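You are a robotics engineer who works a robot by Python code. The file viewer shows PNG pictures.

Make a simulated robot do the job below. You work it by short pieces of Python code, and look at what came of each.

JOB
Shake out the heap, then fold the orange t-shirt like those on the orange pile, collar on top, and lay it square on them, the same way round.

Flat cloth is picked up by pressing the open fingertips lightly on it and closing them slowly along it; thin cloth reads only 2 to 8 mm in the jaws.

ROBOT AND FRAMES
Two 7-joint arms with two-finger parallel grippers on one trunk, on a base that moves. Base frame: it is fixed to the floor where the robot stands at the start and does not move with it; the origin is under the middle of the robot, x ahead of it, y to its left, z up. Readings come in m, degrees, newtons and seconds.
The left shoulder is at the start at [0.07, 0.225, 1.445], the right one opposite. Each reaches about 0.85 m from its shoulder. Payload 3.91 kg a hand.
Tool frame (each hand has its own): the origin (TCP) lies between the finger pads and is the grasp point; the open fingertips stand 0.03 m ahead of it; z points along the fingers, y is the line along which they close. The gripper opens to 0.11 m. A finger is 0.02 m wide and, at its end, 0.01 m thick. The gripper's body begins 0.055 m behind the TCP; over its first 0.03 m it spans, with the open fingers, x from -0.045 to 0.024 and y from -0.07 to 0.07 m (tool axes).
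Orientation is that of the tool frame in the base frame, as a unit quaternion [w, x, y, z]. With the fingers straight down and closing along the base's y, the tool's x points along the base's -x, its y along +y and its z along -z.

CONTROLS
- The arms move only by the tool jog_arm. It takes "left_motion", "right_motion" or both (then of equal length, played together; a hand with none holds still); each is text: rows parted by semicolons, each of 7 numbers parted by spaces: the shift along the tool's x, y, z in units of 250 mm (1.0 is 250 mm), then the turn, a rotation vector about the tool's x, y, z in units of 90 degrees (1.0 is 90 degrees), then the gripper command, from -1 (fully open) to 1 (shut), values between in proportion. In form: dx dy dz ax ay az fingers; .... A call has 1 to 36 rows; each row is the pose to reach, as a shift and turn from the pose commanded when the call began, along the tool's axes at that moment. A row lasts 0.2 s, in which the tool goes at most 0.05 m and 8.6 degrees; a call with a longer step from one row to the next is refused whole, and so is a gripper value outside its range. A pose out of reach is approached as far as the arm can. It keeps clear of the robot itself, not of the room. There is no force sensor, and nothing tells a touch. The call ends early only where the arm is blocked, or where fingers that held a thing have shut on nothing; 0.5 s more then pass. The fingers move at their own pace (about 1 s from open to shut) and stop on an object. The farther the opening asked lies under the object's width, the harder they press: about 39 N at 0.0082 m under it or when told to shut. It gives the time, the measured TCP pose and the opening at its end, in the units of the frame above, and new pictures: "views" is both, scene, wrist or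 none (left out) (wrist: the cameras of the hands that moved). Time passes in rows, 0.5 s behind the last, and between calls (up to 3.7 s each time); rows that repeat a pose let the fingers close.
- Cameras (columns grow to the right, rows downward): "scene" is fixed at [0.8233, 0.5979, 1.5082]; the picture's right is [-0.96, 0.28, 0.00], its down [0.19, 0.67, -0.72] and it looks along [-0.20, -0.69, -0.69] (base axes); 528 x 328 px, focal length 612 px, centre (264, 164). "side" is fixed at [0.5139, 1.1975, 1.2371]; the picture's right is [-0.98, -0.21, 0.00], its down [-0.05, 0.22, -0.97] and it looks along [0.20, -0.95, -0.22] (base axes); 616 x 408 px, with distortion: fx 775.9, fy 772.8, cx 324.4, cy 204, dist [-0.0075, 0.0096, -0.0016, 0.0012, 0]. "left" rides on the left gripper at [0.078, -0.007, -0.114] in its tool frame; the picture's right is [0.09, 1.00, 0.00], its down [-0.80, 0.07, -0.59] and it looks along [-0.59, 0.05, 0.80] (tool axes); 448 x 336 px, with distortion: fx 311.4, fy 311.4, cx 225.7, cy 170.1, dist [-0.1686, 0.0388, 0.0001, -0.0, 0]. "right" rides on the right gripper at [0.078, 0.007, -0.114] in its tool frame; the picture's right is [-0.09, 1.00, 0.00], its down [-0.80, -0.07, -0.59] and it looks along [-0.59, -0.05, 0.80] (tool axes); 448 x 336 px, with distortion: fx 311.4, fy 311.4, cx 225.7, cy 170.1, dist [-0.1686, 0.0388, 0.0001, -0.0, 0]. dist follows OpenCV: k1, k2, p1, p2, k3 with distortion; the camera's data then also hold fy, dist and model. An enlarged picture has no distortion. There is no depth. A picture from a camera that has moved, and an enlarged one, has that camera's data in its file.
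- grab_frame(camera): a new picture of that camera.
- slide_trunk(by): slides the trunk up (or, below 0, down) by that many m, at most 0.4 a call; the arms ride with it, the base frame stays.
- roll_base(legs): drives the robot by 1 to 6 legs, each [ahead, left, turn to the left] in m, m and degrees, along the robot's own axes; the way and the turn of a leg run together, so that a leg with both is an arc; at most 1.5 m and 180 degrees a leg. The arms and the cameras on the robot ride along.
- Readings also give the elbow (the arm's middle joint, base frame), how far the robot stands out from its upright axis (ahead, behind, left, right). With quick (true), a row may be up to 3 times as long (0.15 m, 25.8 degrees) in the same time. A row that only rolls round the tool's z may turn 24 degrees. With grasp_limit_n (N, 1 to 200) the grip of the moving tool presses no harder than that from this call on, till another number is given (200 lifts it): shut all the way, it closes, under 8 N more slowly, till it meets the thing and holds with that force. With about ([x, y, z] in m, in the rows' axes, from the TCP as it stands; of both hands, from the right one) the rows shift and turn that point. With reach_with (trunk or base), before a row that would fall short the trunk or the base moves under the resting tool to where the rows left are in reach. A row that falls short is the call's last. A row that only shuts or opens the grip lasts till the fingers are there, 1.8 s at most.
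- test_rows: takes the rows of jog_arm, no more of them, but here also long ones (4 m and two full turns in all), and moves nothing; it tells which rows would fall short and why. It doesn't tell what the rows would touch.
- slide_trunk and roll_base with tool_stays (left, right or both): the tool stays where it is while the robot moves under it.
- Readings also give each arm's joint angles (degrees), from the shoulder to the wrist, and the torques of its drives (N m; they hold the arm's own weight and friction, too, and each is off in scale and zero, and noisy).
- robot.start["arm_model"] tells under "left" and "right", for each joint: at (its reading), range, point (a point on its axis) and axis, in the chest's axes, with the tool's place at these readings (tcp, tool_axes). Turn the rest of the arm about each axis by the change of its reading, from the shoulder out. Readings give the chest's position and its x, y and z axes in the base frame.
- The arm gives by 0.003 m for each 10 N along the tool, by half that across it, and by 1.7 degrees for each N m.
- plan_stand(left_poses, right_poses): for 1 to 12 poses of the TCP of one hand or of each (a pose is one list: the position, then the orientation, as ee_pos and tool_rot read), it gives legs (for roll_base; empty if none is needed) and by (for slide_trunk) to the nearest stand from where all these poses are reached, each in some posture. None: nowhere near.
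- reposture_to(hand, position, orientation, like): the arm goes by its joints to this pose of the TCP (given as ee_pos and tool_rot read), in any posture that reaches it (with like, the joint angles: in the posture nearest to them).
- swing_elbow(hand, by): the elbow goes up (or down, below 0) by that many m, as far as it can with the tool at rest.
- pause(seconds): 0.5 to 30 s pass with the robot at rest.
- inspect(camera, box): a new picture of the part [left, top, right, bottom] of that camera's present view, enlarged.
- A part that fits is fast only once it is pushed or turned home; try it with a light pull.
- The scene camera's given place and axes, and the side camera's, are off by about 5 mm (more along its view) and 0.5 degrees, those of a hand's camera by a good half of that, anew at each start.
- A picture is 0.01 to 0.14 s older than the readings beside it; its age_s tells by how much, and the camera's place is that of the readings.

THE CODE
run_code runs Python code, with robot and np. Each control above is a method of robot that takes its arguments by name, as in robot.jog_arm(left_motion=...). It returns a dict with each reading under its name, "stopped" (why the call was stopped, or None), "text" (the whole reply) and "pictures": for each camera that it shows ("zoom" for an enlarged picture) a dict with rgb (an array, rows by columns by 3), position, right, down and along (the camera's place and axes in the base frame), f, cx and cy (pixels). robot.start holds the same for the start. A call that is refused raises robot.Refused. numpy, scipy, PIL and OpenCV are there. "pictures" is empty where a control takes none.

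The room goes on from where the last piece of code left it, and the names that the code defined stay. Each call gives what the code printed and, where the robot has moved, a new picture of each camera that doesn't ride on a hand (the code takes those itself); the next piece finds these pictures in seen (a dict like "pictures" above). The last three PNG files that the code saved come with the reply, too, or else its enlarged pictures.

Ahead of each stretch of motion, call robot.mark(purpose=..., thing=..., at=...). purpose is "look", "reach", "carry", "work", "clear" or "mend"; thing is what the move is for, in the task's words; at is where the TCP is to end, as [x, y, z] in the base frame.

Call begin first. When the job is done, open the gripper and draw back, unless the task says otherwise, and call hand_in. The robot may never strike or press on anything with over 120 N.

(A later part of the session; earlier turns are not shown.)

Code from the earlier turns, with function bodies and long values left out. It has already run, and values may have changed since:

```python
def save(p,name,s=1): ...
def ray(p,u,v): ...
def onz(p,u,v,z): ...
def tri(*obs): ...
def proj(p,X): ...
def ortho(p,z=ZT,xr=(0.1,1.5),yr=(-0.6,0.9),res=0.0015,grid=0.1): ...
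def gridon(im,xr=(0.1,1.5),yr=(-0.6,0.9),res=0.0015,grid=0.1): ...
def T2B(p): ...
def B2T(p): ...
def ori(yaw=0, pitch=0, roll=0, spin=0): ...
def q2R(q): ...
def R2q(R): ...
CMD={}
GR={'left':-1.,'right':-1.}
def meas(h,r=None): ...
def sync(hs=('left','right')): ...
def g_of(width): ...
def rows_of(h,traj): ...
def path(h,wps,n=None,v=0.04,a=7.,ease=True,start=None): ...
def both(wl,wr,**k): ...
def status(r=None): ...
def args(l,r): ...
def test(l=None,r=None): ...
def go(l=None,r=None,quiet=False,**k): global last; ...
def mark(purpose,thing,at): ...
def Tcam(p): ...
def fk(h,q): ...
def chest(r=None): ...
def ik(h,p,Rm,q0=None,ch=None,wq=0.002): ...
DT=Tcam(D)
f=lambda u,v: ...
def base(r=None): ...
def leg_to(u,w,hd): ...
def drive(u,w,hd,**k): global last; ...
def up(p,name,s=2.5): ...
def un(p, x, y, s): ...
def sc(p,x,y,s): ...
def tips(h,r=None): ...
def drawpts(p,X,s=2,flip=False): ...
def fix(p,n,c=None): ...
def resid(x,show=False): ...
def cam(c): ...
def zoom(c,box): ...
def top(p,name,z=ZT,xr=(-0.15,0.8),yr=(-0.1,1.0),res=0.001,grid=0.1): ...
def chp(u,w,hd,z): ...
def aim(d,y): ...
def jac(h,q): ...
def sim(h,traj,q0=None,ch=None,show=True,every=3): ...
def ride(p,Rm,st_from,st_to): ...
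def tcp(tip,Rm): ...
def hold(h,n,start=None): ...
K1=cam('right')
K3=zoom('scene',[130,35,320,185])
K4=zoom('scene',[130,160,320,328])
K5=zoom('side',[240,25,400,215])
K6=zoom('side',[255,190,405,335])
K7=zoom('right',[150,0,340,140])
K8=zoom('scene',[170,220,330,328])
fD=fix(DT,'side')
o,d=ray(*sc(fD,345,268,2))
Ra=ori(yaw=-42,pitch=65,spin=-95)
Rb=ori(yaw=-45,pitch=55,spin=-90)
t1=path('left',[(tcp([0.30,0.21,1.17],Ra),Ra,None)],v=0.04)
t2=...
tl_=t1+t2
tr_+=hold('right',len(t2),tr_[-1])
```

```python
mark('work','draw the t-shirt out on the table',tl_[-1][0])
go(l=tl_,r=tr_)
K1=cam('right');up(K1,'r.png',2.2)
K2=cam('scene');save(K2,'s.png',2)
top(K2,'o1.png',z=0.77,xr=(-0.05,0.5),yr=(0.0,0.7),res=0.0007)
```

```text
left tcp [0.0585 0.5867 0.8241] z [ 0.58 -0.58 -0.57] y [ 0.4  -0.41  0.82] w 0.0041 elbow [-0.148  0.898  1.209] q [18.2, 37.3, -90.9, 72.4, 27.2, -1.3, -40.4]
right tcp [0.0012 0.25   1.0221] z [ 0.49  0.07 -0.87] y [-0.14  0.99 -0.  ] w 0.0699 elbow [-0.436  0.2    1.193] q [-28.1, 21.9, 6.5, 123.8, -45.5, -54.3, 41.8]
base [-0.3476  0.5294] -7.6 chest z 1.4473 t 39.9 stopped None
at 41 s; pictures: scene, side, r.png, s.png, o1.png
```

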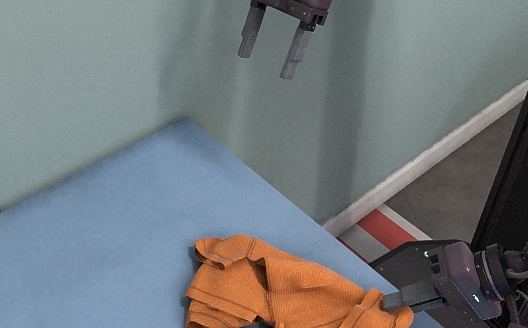

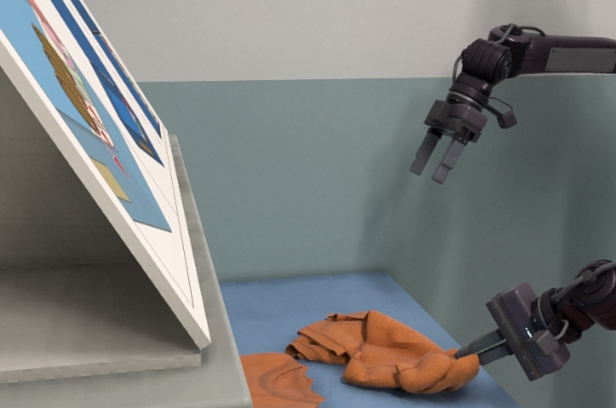

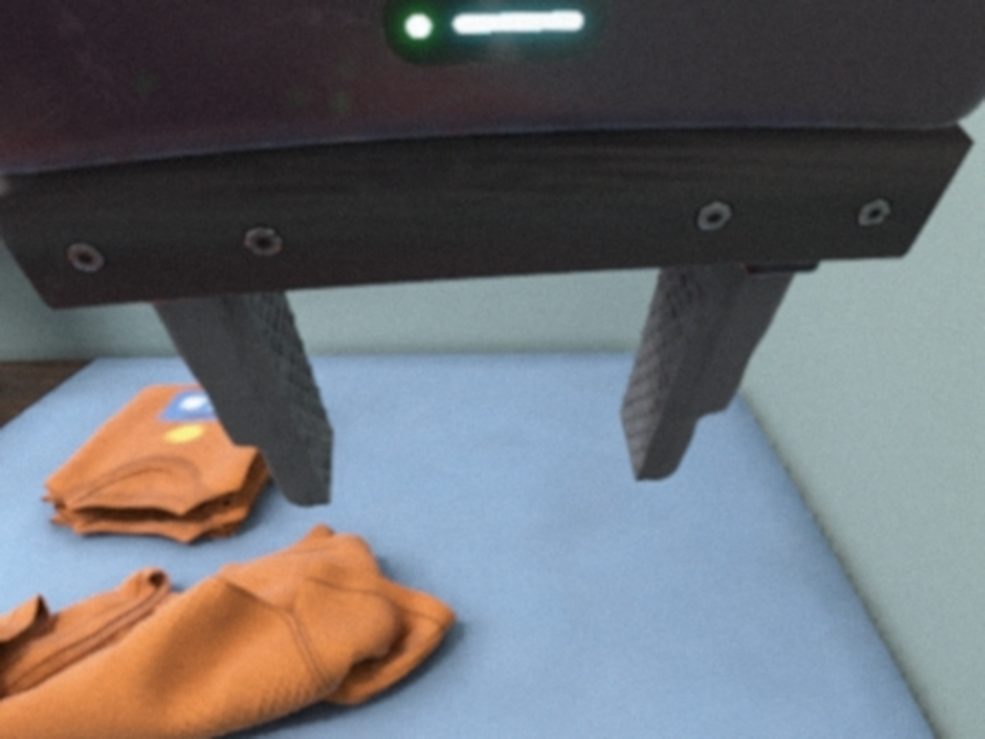

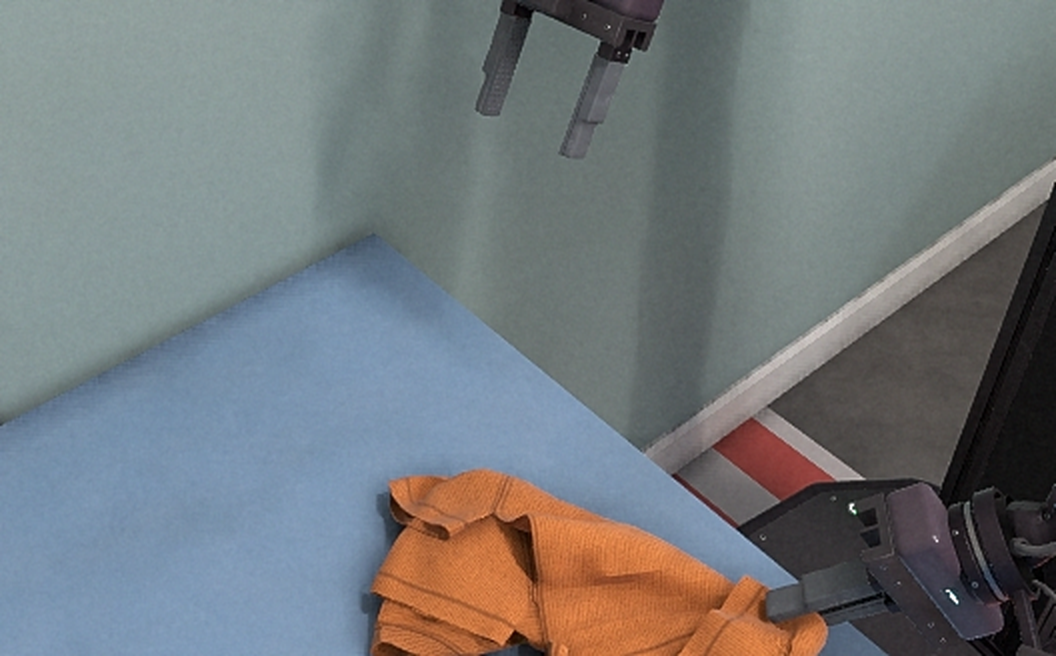

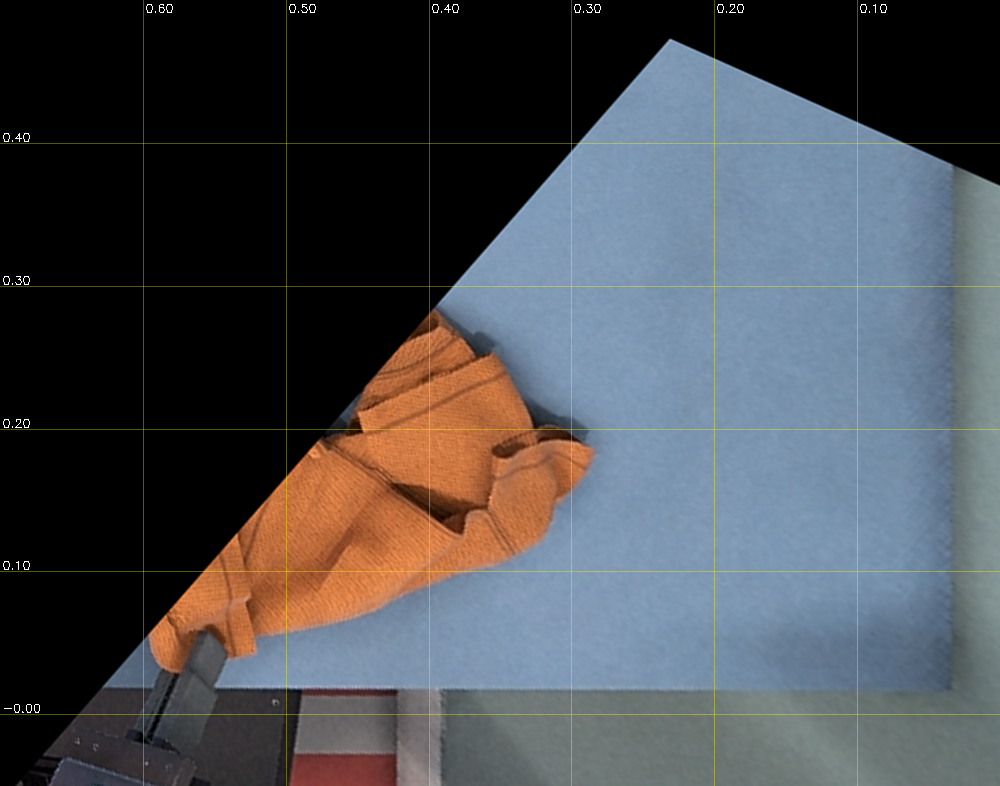

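```python
K3=zoom('scene',[170,225,330,328]);save(K3,'z2.png',2.2)
K4=zoom('side',[275,295,485,408]);save(K4,'z1.png',2)
K5=zoom('right',[225,0,448,125]);up(K5,'r.png',2.6)
```

```text
at 42 s; pictures: z2.png, z1.png, r.png
```

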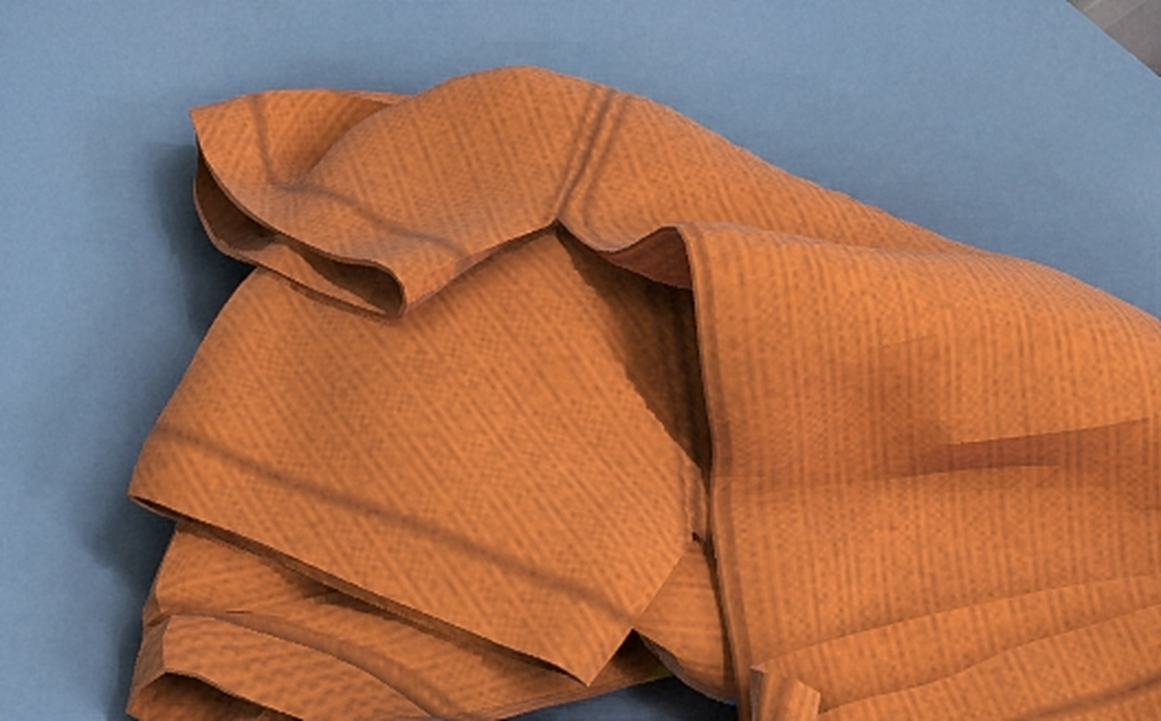

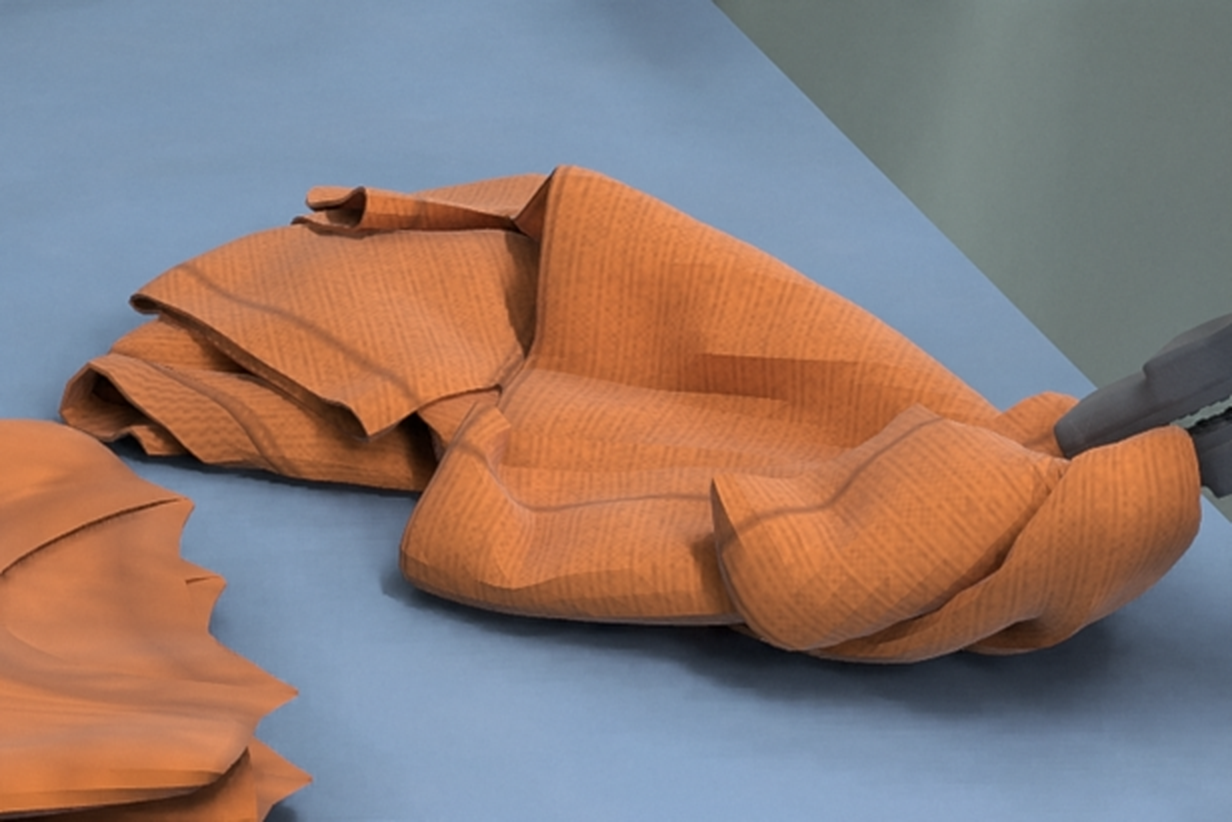

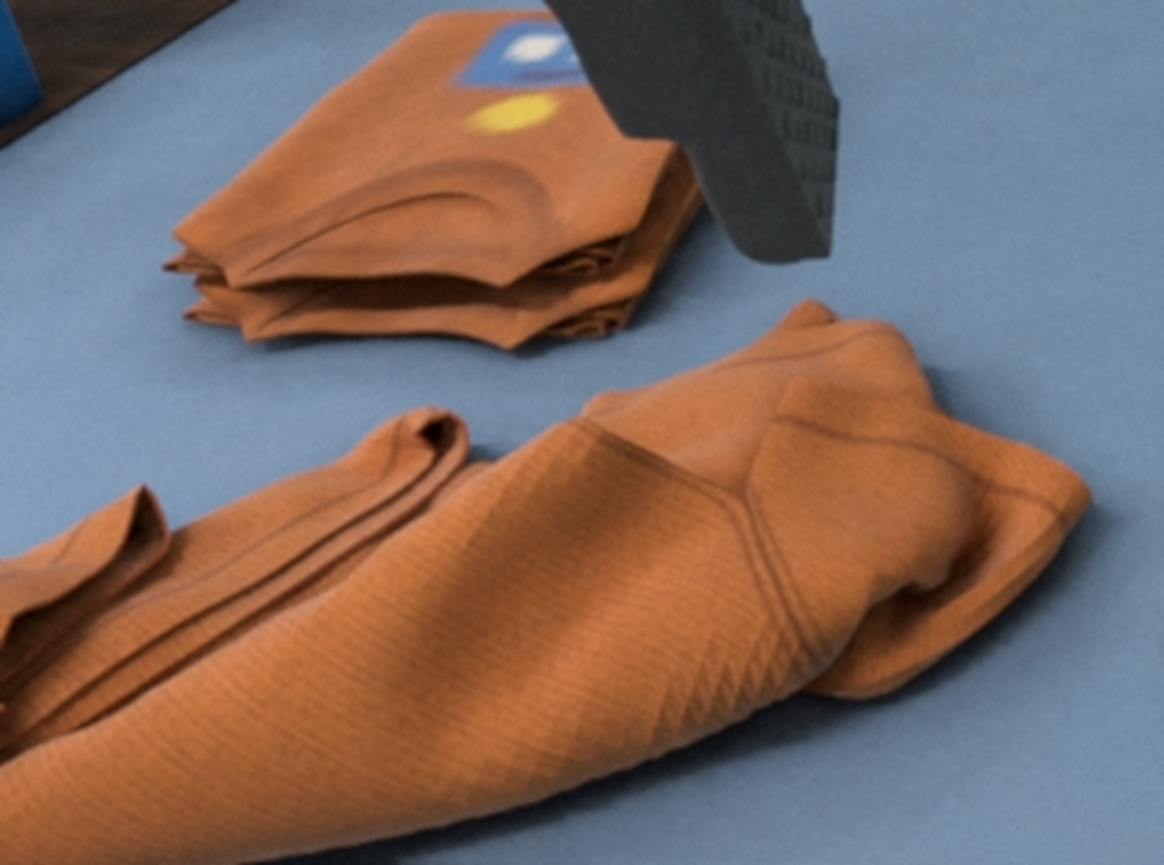

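```python
print('R cuff corner',tri(sc(K3,191,108,2.2),un(K5,1090,495,2.6)))
print('R stitch at edge',tri(sc(K3,258,92,2.2),un(K5,1068,530,2.6)))
print('R armpit',tri(sc(K3,555,221,2.2),un(K5,745,495,2.6),sc(K4,517,220,2)))
print('R cuff low',tri(sc(K3,400,290,2.2),un(K5,795,378,2.6),sc(K4,362,192,2)))
print('L cuff corner',tri(sc(K3,129,496,2.2),sc(K4,130,302,2)))
print('L cuff low',tri(sc(K3,588,685,2.2),sc(K4,370,440,2)))
print('seam peak',tri(sc(K3,685,227,2.2),sc(K4,560,167,2),un(K5,578,418,2.6)))
print('R hem corner',tri(sc(K4,490,403,2),un(K5,440,410,2.6)))
print('collar',tri(sc(K4,90,365,2),sc(K3,150,630,2.2)))
K6=zoom('right',[235,0,345,85]);up(K6,'r.png',2.4)
for z in (0.765,0.775,0.785):print(z,[onz(*un(K5,x,y,2.6),z)[:2].round(3) for x,y in[(1090,495),(1020,570),(950,640),(870,698),(810,693)]])
```

```text
R cuff corner (array([0.1879, 0.2902, 0.7782]), [0.0003, 0.0003])
R stitch at edge (array([0.1743, 0.2954, 0.778 ]), [0.0002, 0.0002])
R armpit (array([0.159 , 0.3797, 0.8023]), [0.0008, 0.0013, 0.002])
R cuff low (array([0.1981, 0.3766, 0.8108]), [0.0006, 0.0004, 0.0006])
L cuff corner (array([0.2577, 0.3629, 0.7807]), [0.0004, 0.0004])
L cuff low (array([0.2147, 0.4536, 0.7764]), [0.0003, 0.0003])
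seam peak (array([0.1561, 0.4169, 0.8314]), [0.002, 0.0019, 0.0013])
R hem corner (array([0.1946, 0.4862, 0.7987]), [0.0014, 0.0014])
collar (array([0.2718, 0.3871, 0.7746]), [0.0014, 0.0014])
0.765 [array([0.201, 0.293]), array([0.172, 0.31 ]), array([0.148, 0.325]), array([0.13 , 0.342]), array([0.131, 0.358])]
0.775 [array([0.191, 0.291]), array([0.163, 0.307]), array([0.139, 0.322]), array([0.122, 0.339]), array([0.123, 0.354])]
0.785 [array([0.181, 0.289]), array([0.153, 0.305]), array([0.131, 0.319]), array([0.114, 0.335]), array([0.115, 0.351])]
at 42 s; pictures: r.png
```

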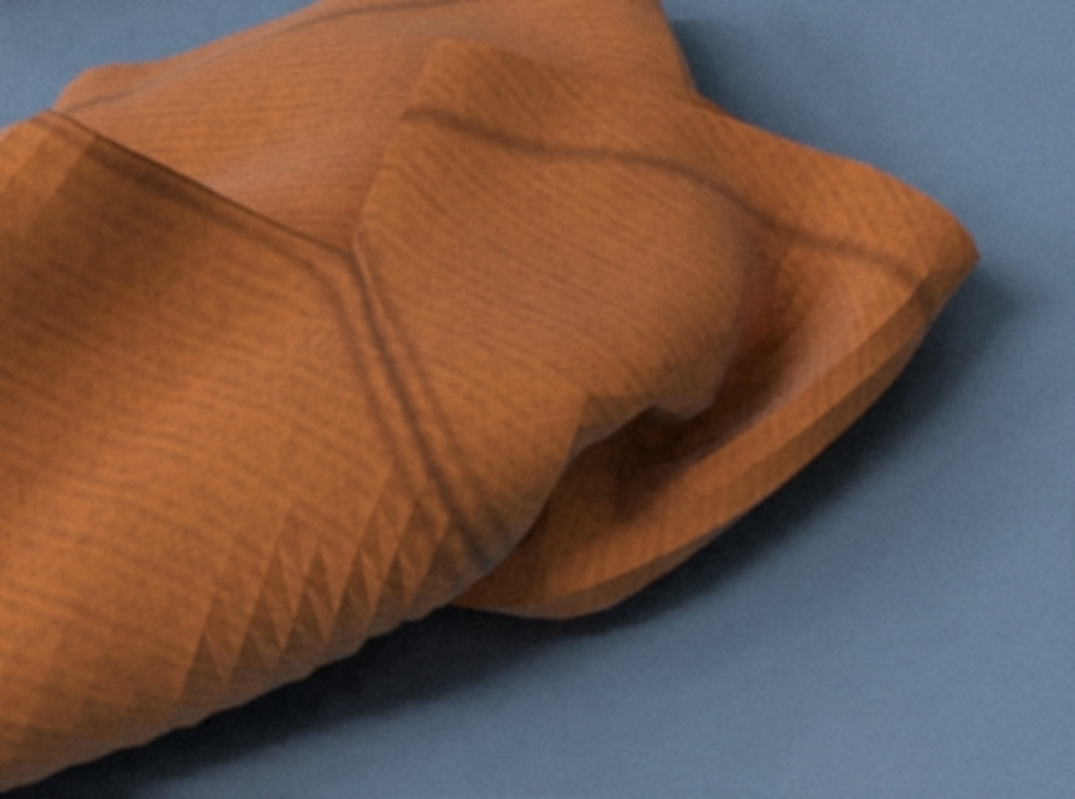

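```python
K7=zoom('right',[335,10,448,95]);up(K7,'r.png',2.4)
K8=zoom('side',[335,335,435,402]);save(K8,'z1.png',1.8)
K9=cam('left');save(K9,'l.png',2.2)
```

```text
at 42 s; pictures: r.png, z1.png, l.png
```

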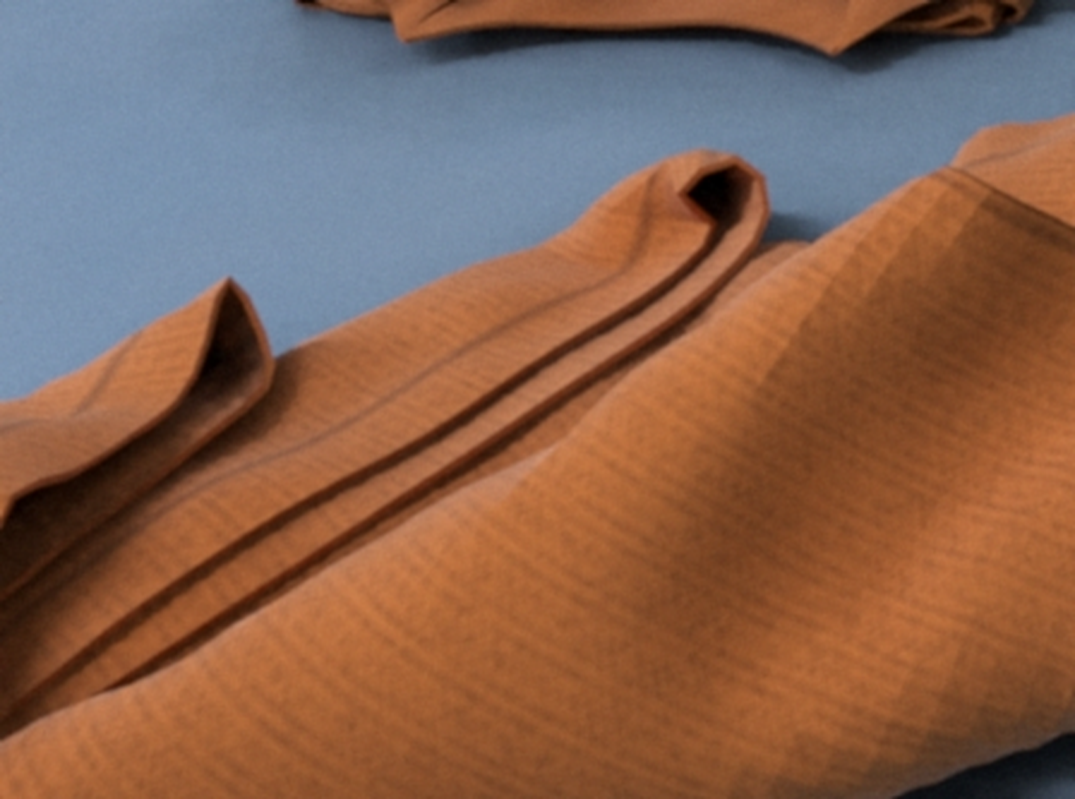

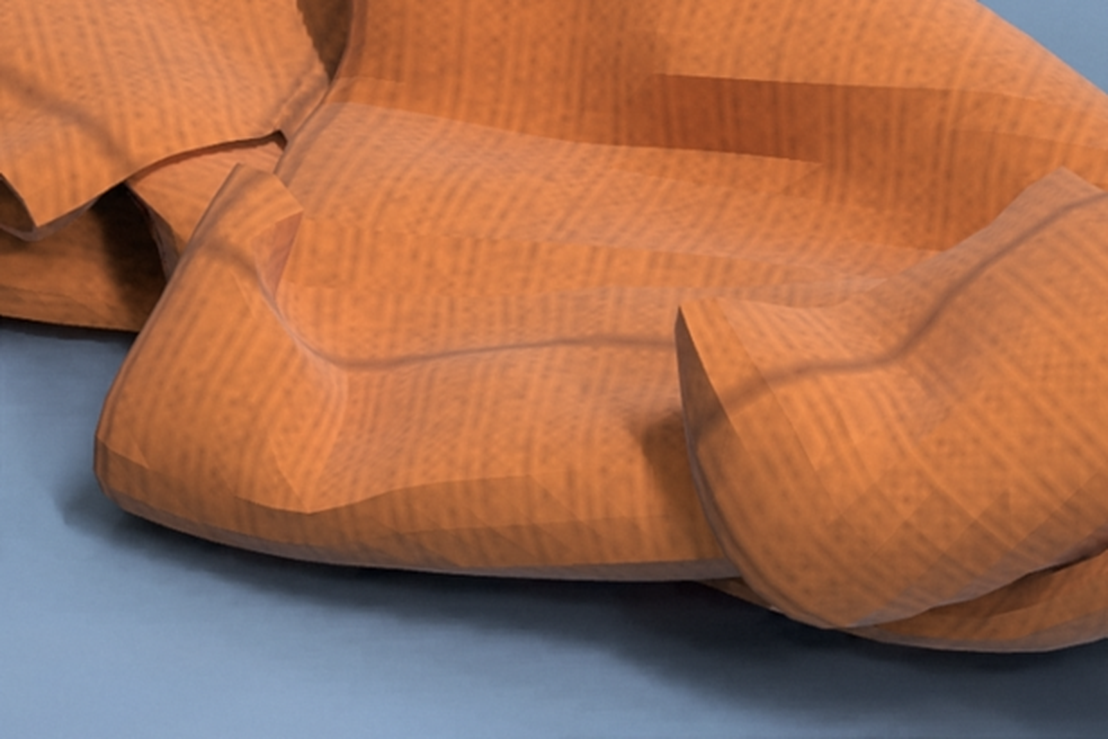

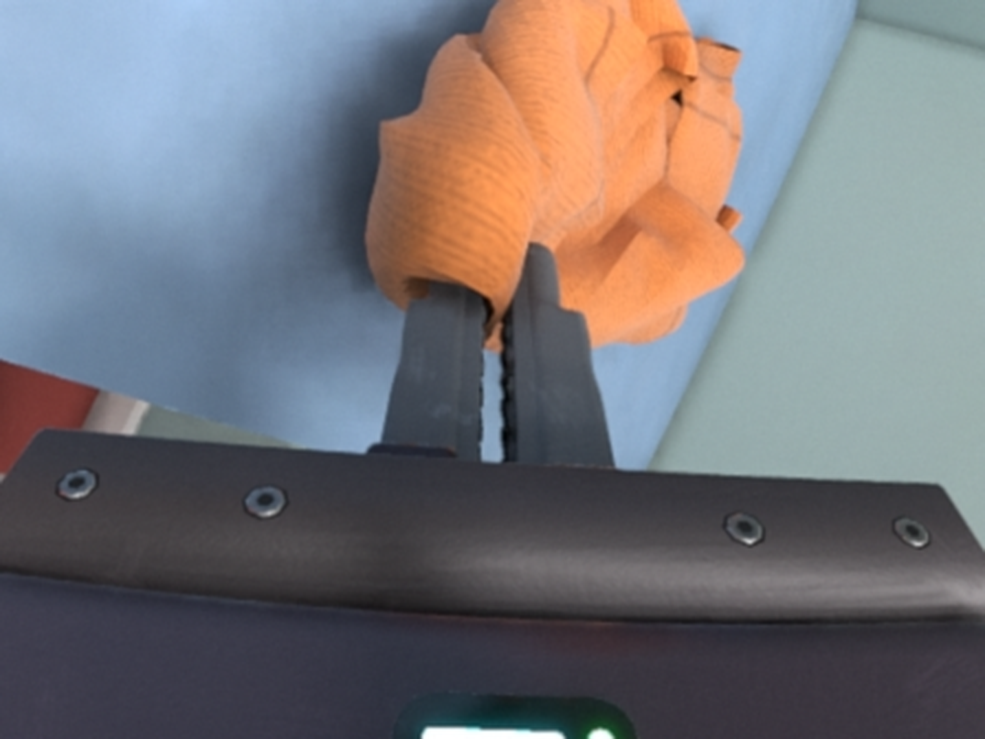

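```python
print('R top',tri(un(K7,738,157,2.4),sc(K8,240,165,1.8)))
print('R inner',tri(un(K7,680,193,2.4),sc(K8,302,212,1.8)))
print('R stitch top',tri(un(K7,660,168,2.4),sc(K8,235,252,1.8)))
print('R stitch valley',tri(un(K7,615,275,2.4),sc(K8,330,362,1.8)))
print('L tip',tri(un(K7,230,278,2.4),sc(K8,681,307,1.8)))
print('L stitch',tri(un(K7,135,335,2.4),sc(K8,720,400,1.8)))
print('L hem pk',tri(un(K7,12,497,2.4),sc(K8,870,287,1.8)))
for z in(0.775,0.785):
    print(z,[onz(*un(K7,x,y,2.4),z)[:2].round(3) for x,y in[(765,235),(700,305),(500,435),(300,565),(545,243),(800,242)]],[onz(*sc(K8,x,y,1.8),z)[:2].round(3) for x,y in[(97,450),(310,512),(530,478),(283,135),(165,285)]])
```

```text
R top (array([0.1964, 0.4838, 0.7977]), [0.0007, 0.0007])
R inner (array([0.1905, 0.4924, 0.7943]), [0.0008, 0.0008])
R stitch top (array([0.2005, 0.5013, 0.7928]), [0.0006, 0.0006])
R stitch valley (array([0.1889, 0.5064, 0.7787]), [0.0011, 0.0011])
L tip (array([0.1589, 0.5506, 0.8035]), [0.0008, 0.0008])
L stitch (array([0.156 , 0.5652, 0.7965]), [0.0017, 0.0017])
L hem pk (array([0.1264, 0.553 , 0.8007]), [0.0081, 0.0081])
0.775 [array([0.202, 0.487]), array([0.184, 0.49 ]), array([0.155, 0.508]), array([0.128, 0.524]), array([0.199, 0.528]), array([0.2  , 0.479])] [array([0.223, 0.516]), array([0.201, 0.539]), array([0.172, 0.535]), array([0.174, 0.425]), array([0.202, 0.47 ])]
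0.785 [array([0.191, 0.479]), array([0.174, 0.481]), array([0.145, 0.499]), array([0.12 , 0.515]), array([0.189, 0.519]), array([0.19 , 0.471])] [array([0.228, 0.536]), array([0.207, 0.559]), array([0.179, 0.556]), array([0.18 , 0.448]), array([0.208, 0.491])]
at 42 s; pictures: none, as the robot has not moved
```

```python
Rr1=ori(yaw=55,pitch=30);tipR=np.array([0.2096,0.4944,0.779])
st=(CMD['right'][0]-[0,0,0.11],CMD['right'][1],GR['right'])
t=path('right',[(tcp(tipR,Rr1)-0.07*Rr1[:,2],Rr1,g_of(0.05)),(tcp(tipR,Rr1),Rr1,None)],start=st)
c_,Rc_=chest();o=sim('right',t,ch=(c_-[0,0,0.11],Rc_))
o=sim('left',[(CMD['left'][0]+[0,0,0.11*k/4],CMD['left'][1],1) for k in range(1,5)],every=4)
```

```text
right 2 [-11.  18.  -6. 113. -51. -58.  38.] elbow [-0.35  0.21  1.05] wrist [-0.03  0.28  1.07] err 0.0
right 5 [  7.  12. -16.  94. -55. -56.  29.] elbow [-0.26  0.23  1.05] wrist [0.06 0.34 1.06] err 0.0
right 8 [ 22.   7. -23.  71. -55. -49.  16.] elbow [-0.18  0.25  1.07] wrist [0.12 0.37 1.03] err 0.0
right 11 [ 28.   2. -30.  52. -41. -40.   4.] elbow [-0.16  0.28  1.08] wrist [0.15 0.4  0.97] err 0.0
left 3 [ 23.  53. -90. 100.  23. -14. -43.] elbow [-0.14  0.96  1.27] wrist [-0.05  0.7   1.04] err 0.0
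at 42 s; pictures: none, as the robot has not moved
```

```python
mark('reach','right hem corner of the t-shirt',tcp(tipR,Rr1))
last=robot.slide_trunk(by=-0.11,tool_stays='left');sync();status()
t=path('right',[(tcp(tipR,Rr1)-0.07*Rr1[:,2],Rr1,g_of(0.05)),(tcp(tipR,Rr1)-0.02*Rr1[:,2],Rr1,None)])
print(robot.test_rows(**args(None,t))['text'])
go(r=t)
M1=zoom('right',[120,20,330,180]);up(M1,'r.png',2.2)
M2=zoom('side',[320,310,430,395]);save(M2,'z1.png',1.6)
```

```text
left tcp [0.0586 0.5868 0.8225] z [ 0.58 -0.58 -0.57] y [ 0.41 -0.41  0.82] w 0.0041 elbow [-0.141  0.959  1.156] q [23.3, 52.9, -91.2, 100.5, 23.9, -14.0, -42.9]
right tcp [0.0007 0.2497 0.9131] z [ 0.49  0.07 -0.87] y [-0.14  0.99 -0.  ] w 0.0699 elbow [-0.436  0.202  1.082] q [-28.1, 21.5, 6.9, 124.0, -46.2, -54.4, 41.9]
base [-0.3476  0.5294] -7.6 chest z 1.3368 t 43.9 stopped None
every row is in reach
left tcp [0.0588 0.5874 0.8218] z [ 0.58 -0.58 -0.57] y [ 0.4  -0.4   0.82] w 0.0041 elbow [-0.141  0.959  1.156] q [23.2, 52.9, -91.3, 100.5, 24.2, -14.0, -43.1]
right tcp [0.1959 0.4736 0.8237] z [ 0.28  0.41 -0.87] y [-0.82  0.57  0.  ] w 0.0499 elbow [-0.167  0.266  1.073] q [25.3, 4.2, -28.6, 60.3, -45.9, -43.2, 8.8]
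base [-0.3476  0.5294] -7.6 chest z 1.3369 t 47.2 stopped None
at 48 s; pictures: scene, side, r.png, z1.png
```

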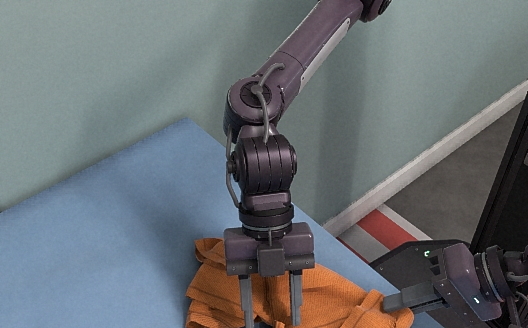

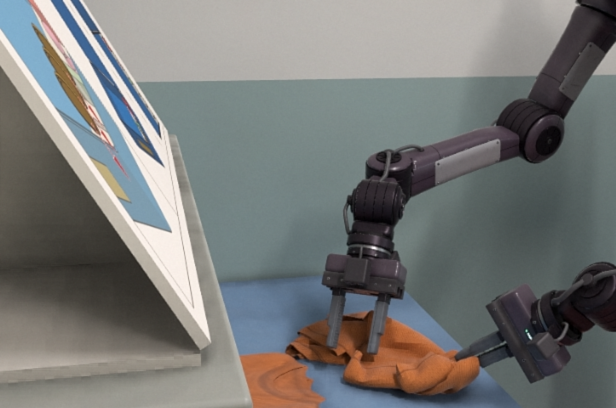

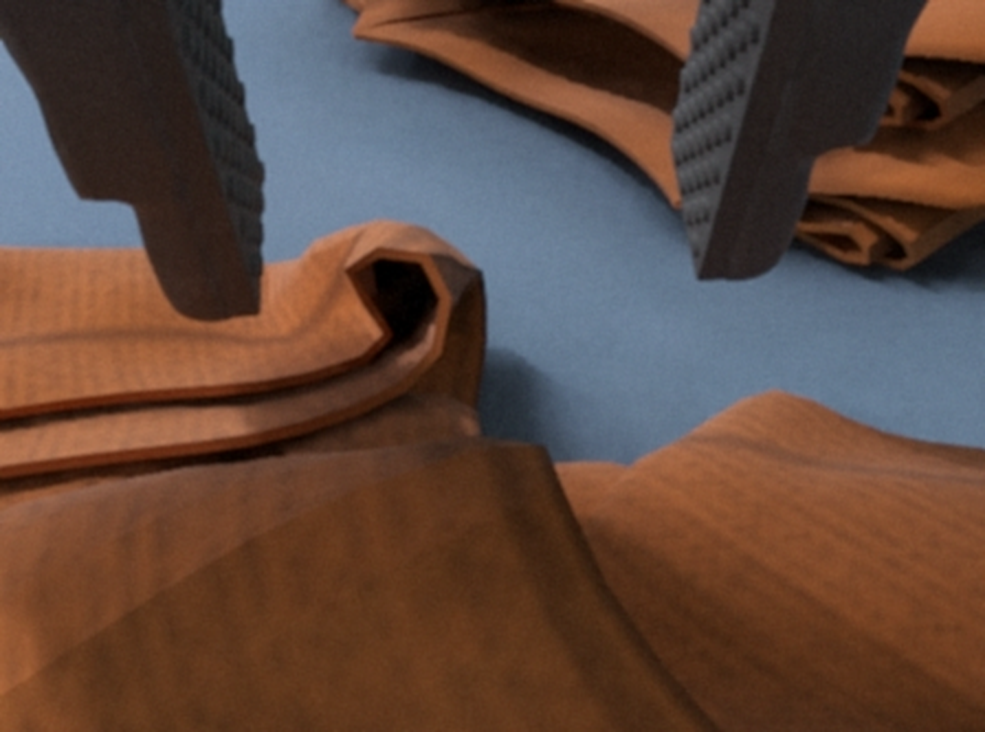

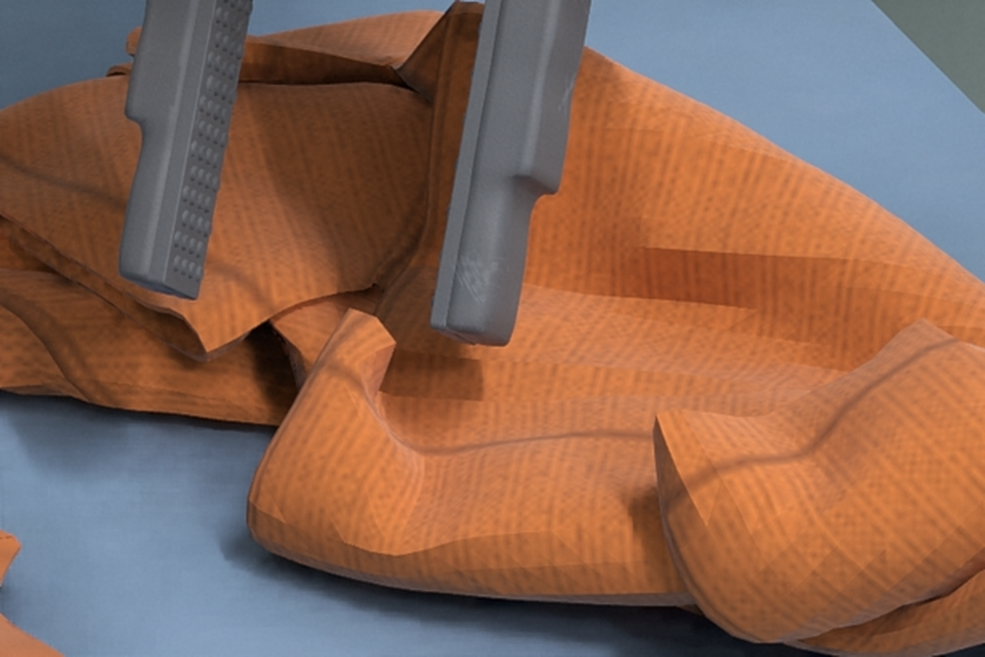

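```python
def closing(p,Rm,g0,n=5):
    gs=list(np.linspace(g0,0.93,n+1)[1:]);return [(p,Rm,float(g)) for g in gs]+[(p,Rm,1.0)]
p=tcp(tipR+[0,0,-0.002],Rr1)
t=path('right',[(p,Rr1,None)],n=2,ease=False);t+=closing(p,Rr1,GR['right'])
go(r=t)
M1=zoom('right',[120,20,330,180]);up(M1,'r.png',2.2)
M2=zoom('side',[320,310,430,395]);save(M2,'z1.png',1.6)
```

```text
left tcp [0.0588 0.5874 0.8218] z [ 0.58 -0.58 -0.57] y [ 0.4  -0.4   0.82] w 0.0041 elbow [-0.141  0.959  1.156] q [23.2, 52.9, -91.3, 100.5, 24.2, -14.0, -43.1]
right tcp [0.2014 0.4821 0.805 ] z [ 0.29  0.41 -0.87] y [-0.82  0.57 -0.  ] w 0.0021 elbow [-0.158  0.275  1.078] q [27.0, 2.5, -30.7, 54.4, -41.8, -40.5, 5.7]
base [-0.3476  0.5294] -7.6 chest z 1.3369 t 55.5 stopped None
at 56 s; pictures: scene, side, r.png, z1.png
```

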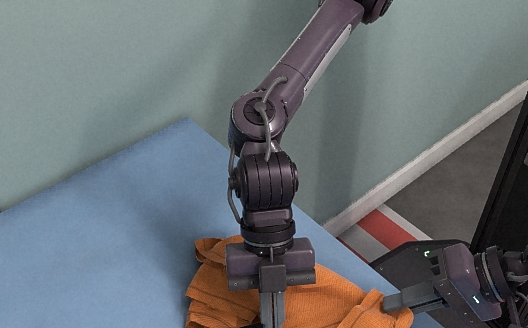

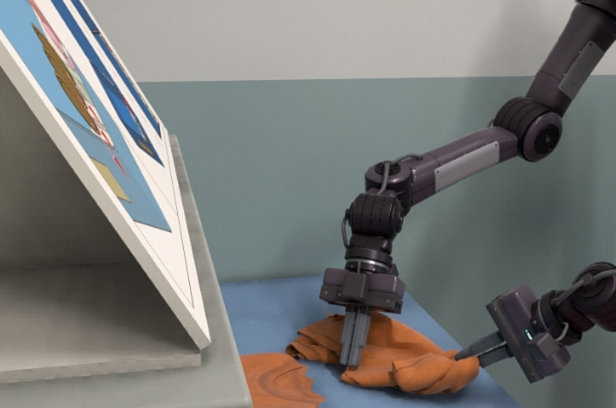

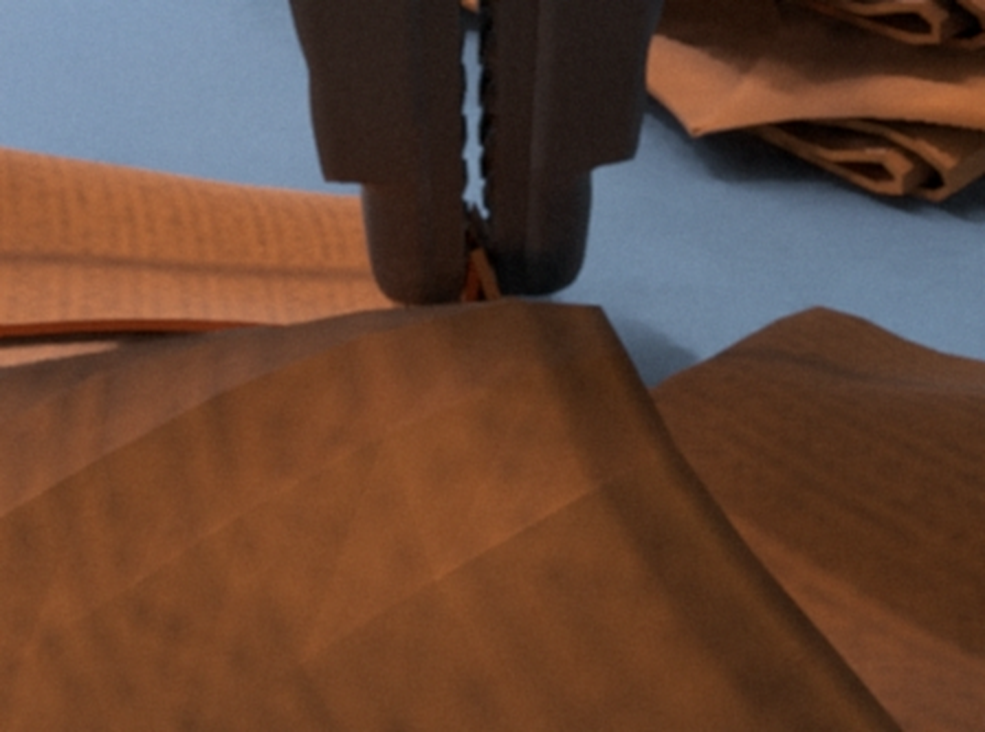

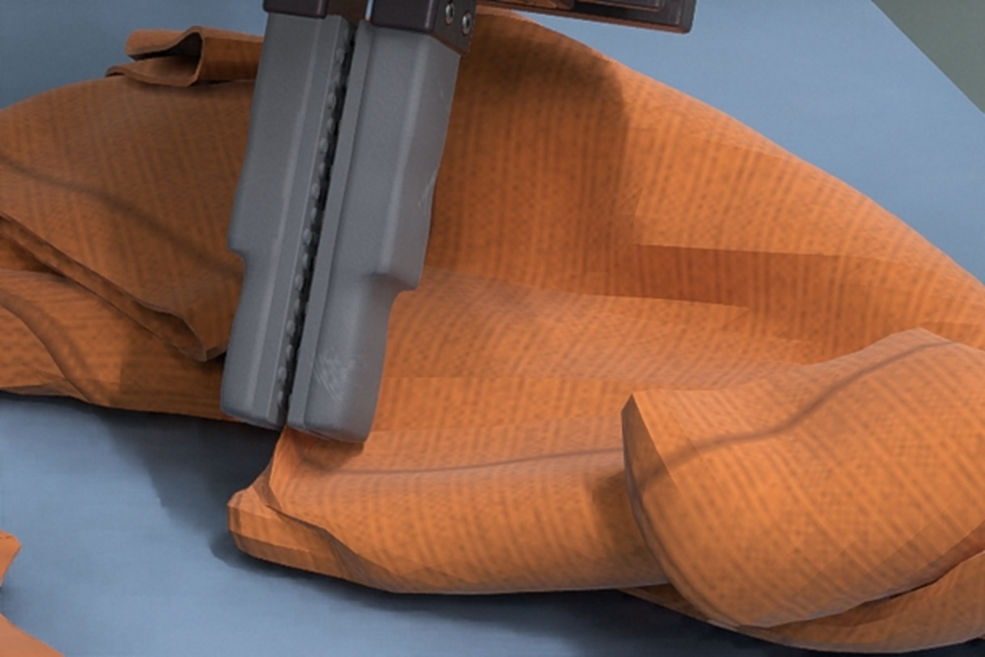

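```python
pL,RL=CMD['left']
tr_=path('right',[([0.185,0.405,0.85],ori(yaw=50,pitch=35),None)],n=5)
tl_=hold('left',3)+[(pL,RL,g_of(0.028))]*2+[(pL-0.002*RL[:,2],RL,g_of(0.028)),(pL-0.006*RL[:,2],RL,g_of(0.028))]
Rl1=ori(yaw=-20,pitch=15)
tl_+=path('left',[(pL-0.05*RL[:,2]+[0,0,0.01],RL,None),([0.06,0.61,0.92],ori(yaw=-35,pitch=35,spin=-50),g_of(0.05)),([0.11,0.58,0.90],Rl1,None)],start=tl_[-1],a=8)
tr_+=hold('right',len(tl_)-len(tr_),tr_[-1])
print(len(tl_));sim('left',tl_);print(robot.test_rows(**args(tl_,tr_))['text'])
```

```text
26
left 2 [ 23.  53. -91. 100.  24. -14. -43.] elbow [-0.14  0.96  1.16] wrist [-0.05  0.7   0.93] err 0.0
left 5 [ 23.  53. -91. 101.  24. -14. -43.] elbow [-0.14  0.96  1.16] wrist [-0.05  0.7   0.93] err 0.0
left 8 [ 22.  62. -92. 111.  26. -15. -45.] elbow [-0.16  0.99  1.19] wrist [-0.08  0.72  0.97] err 0.0
left 11 [ 24.  66. -87. 121.  17. -31. -24.] elbow [-0.15  1.    1.21] wrist [-0.07  0.7   1.03] err 0.0
left 14 [ 28.  65. -78. 125.  -7. -43.  11.] elbow [-0.14  1.    1.21] wrist [-0.04  0.68  1.07] err 0.0
left 17 [ 30.  58. -69. 122. -32. -49.  47.] elbow [-0.12  0.97  1.19] wrist [-0.02  0.66  1.08] err 0.0
left 20 [ 29.  47. -59. 115. -56. -54.  80.] elbow [-0.11  0.93  1.15] wrist [0.01 0.63 1.09] err 0.0
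left 23 [ 30.  35. -52. 104. -75. -55. 107.] elbow [-0.09  0.89  1.12] wrist [0.05 0.61 1.09] err 0.0
left 25 [ 31.  32. -50.  99. -79. -54. 115.] elbow [-0.08  0.87  1.12] wrist [0.06 0.6  1.08] err 0.0
every row is in reach
at 60 s; pictures: scene, side
```

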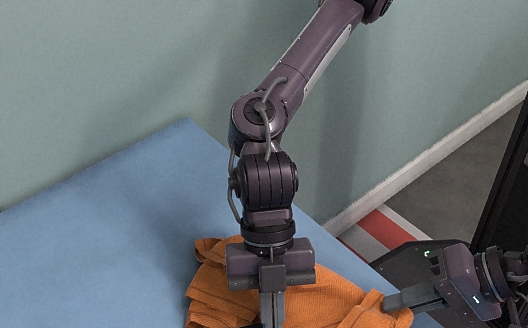

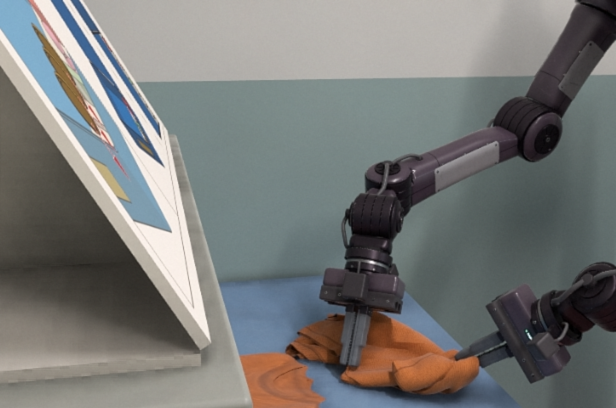

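```python
mark('reach','left hem corner of the t-shirt',[0.15,0.57,0.81])
last=robot.swing_elbow(hand='left',by=-0.08);status()
tr_=path('right',[([0.185,0.405,0.85],ori(yaw=50,pitch=35),None)],n=5)
tl_=hold('left',3)+[(pL,RL,g_of(0.028))]*2+[(pL-0.002*RL[:,2],RL,g_of(0.028)),(pL-0.006*RL[:,2],RL,g_of(0.028))]
tl_+=path('left',[(pL-0.05*RL[:,2]+[0,0,0.01],RL,None),([0.07,0.63,0.915],ori(yaw=-42,pitch=25,spin=-35),g_of(0.05))],start=tl_[-1],a=8)
tr_+=hold('right',len(tl_)-len(tr_),tr_[-1])
o=sim('left',tl_,every=6);tx=robot.test_rows(**args(tl_,tr_))['text'];print(tx)
if 'every' in tx:
    go(l=tl_,r=tr_)
    N1=cam('left');up(N1,'l.png',2.2)
    N2=zoom('side',[310,300,490,408]);save(N2,'z1.png',1.8)
    N3=cam('right');up(N3,'r.png',2)
```

```text
left tcp [0.0584 0.5873 0.8216] z [ 0.58 -0.58 -0.57] y [ 0.41 -0.41  0.82] w 0.0041 elbow [-0.326  0.878  1.08 ] q [-24.3, 25.4, -19.4, 101.0, -14.7, -11.5, -80.6]
right tcp [0.2014 0.4817 0.8049] z [ 0.29  0.41 -0.87] y [-0.82  0.57 -0.  ] w 0.0021 elbow [-0.157  0.275  1.078] q [27.2, 2.4, -30.7, 54.0, -41.7, -40.3, 5.6]
base [-0.3476  0.5294] -7.6 chest z 1.3372 t 62.6 stopped None
left 5 [-24.  25. -19. 101. -15. -12. -80.] elbow [-0.33  0.88  1.08] wrist [-0.05  0.7   0.93] err 0.0
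left 11 [-35.  28. -10. 121. -19. -30. -59.] elbow [-0.37  0.9   1.11] wrist [-0.07  0.71  1.02] err 0.0
left 17 [-16.   4.   6. 118. -66. -67.  -7.] elbow [-0.31  0.78  1.04] wrist [0.   0.68 1.09] err 0.0
left 18 [-13.   1.   8. 116. -72. -70.  -3.] elbow [-0.29  0.76  1.04] wrist [0.01 0.68 1.09] err 0.0
every row is in reach
left tcp [0.07   0.6296 0.9159] z [ 0.31 -0.28 -0.91] y [0.94 0.26 0.24] w 0.0501 elbow [-0.297  0.758  1.041] q [-13.4, 0.9, 8.0, 116.6, -72.5, -70.2, -1.7]
right tcp [0.1863 0.4048 0.8516] z [ 0.37  0.44 -0.82] y [-0.77  0.64 -0.  ] w 0.0021 elbow [-0.205  0.227  1.064] q [18.5, 12.2, -20.6, 73.0, -52.1, -39.9, 14.0]
base [-0.3476  0.5294] -7.6 chest z 1.337 t 67.7 stopped None
at 68 s; pictures: scene, side, l.png, z1.png, r.png
```

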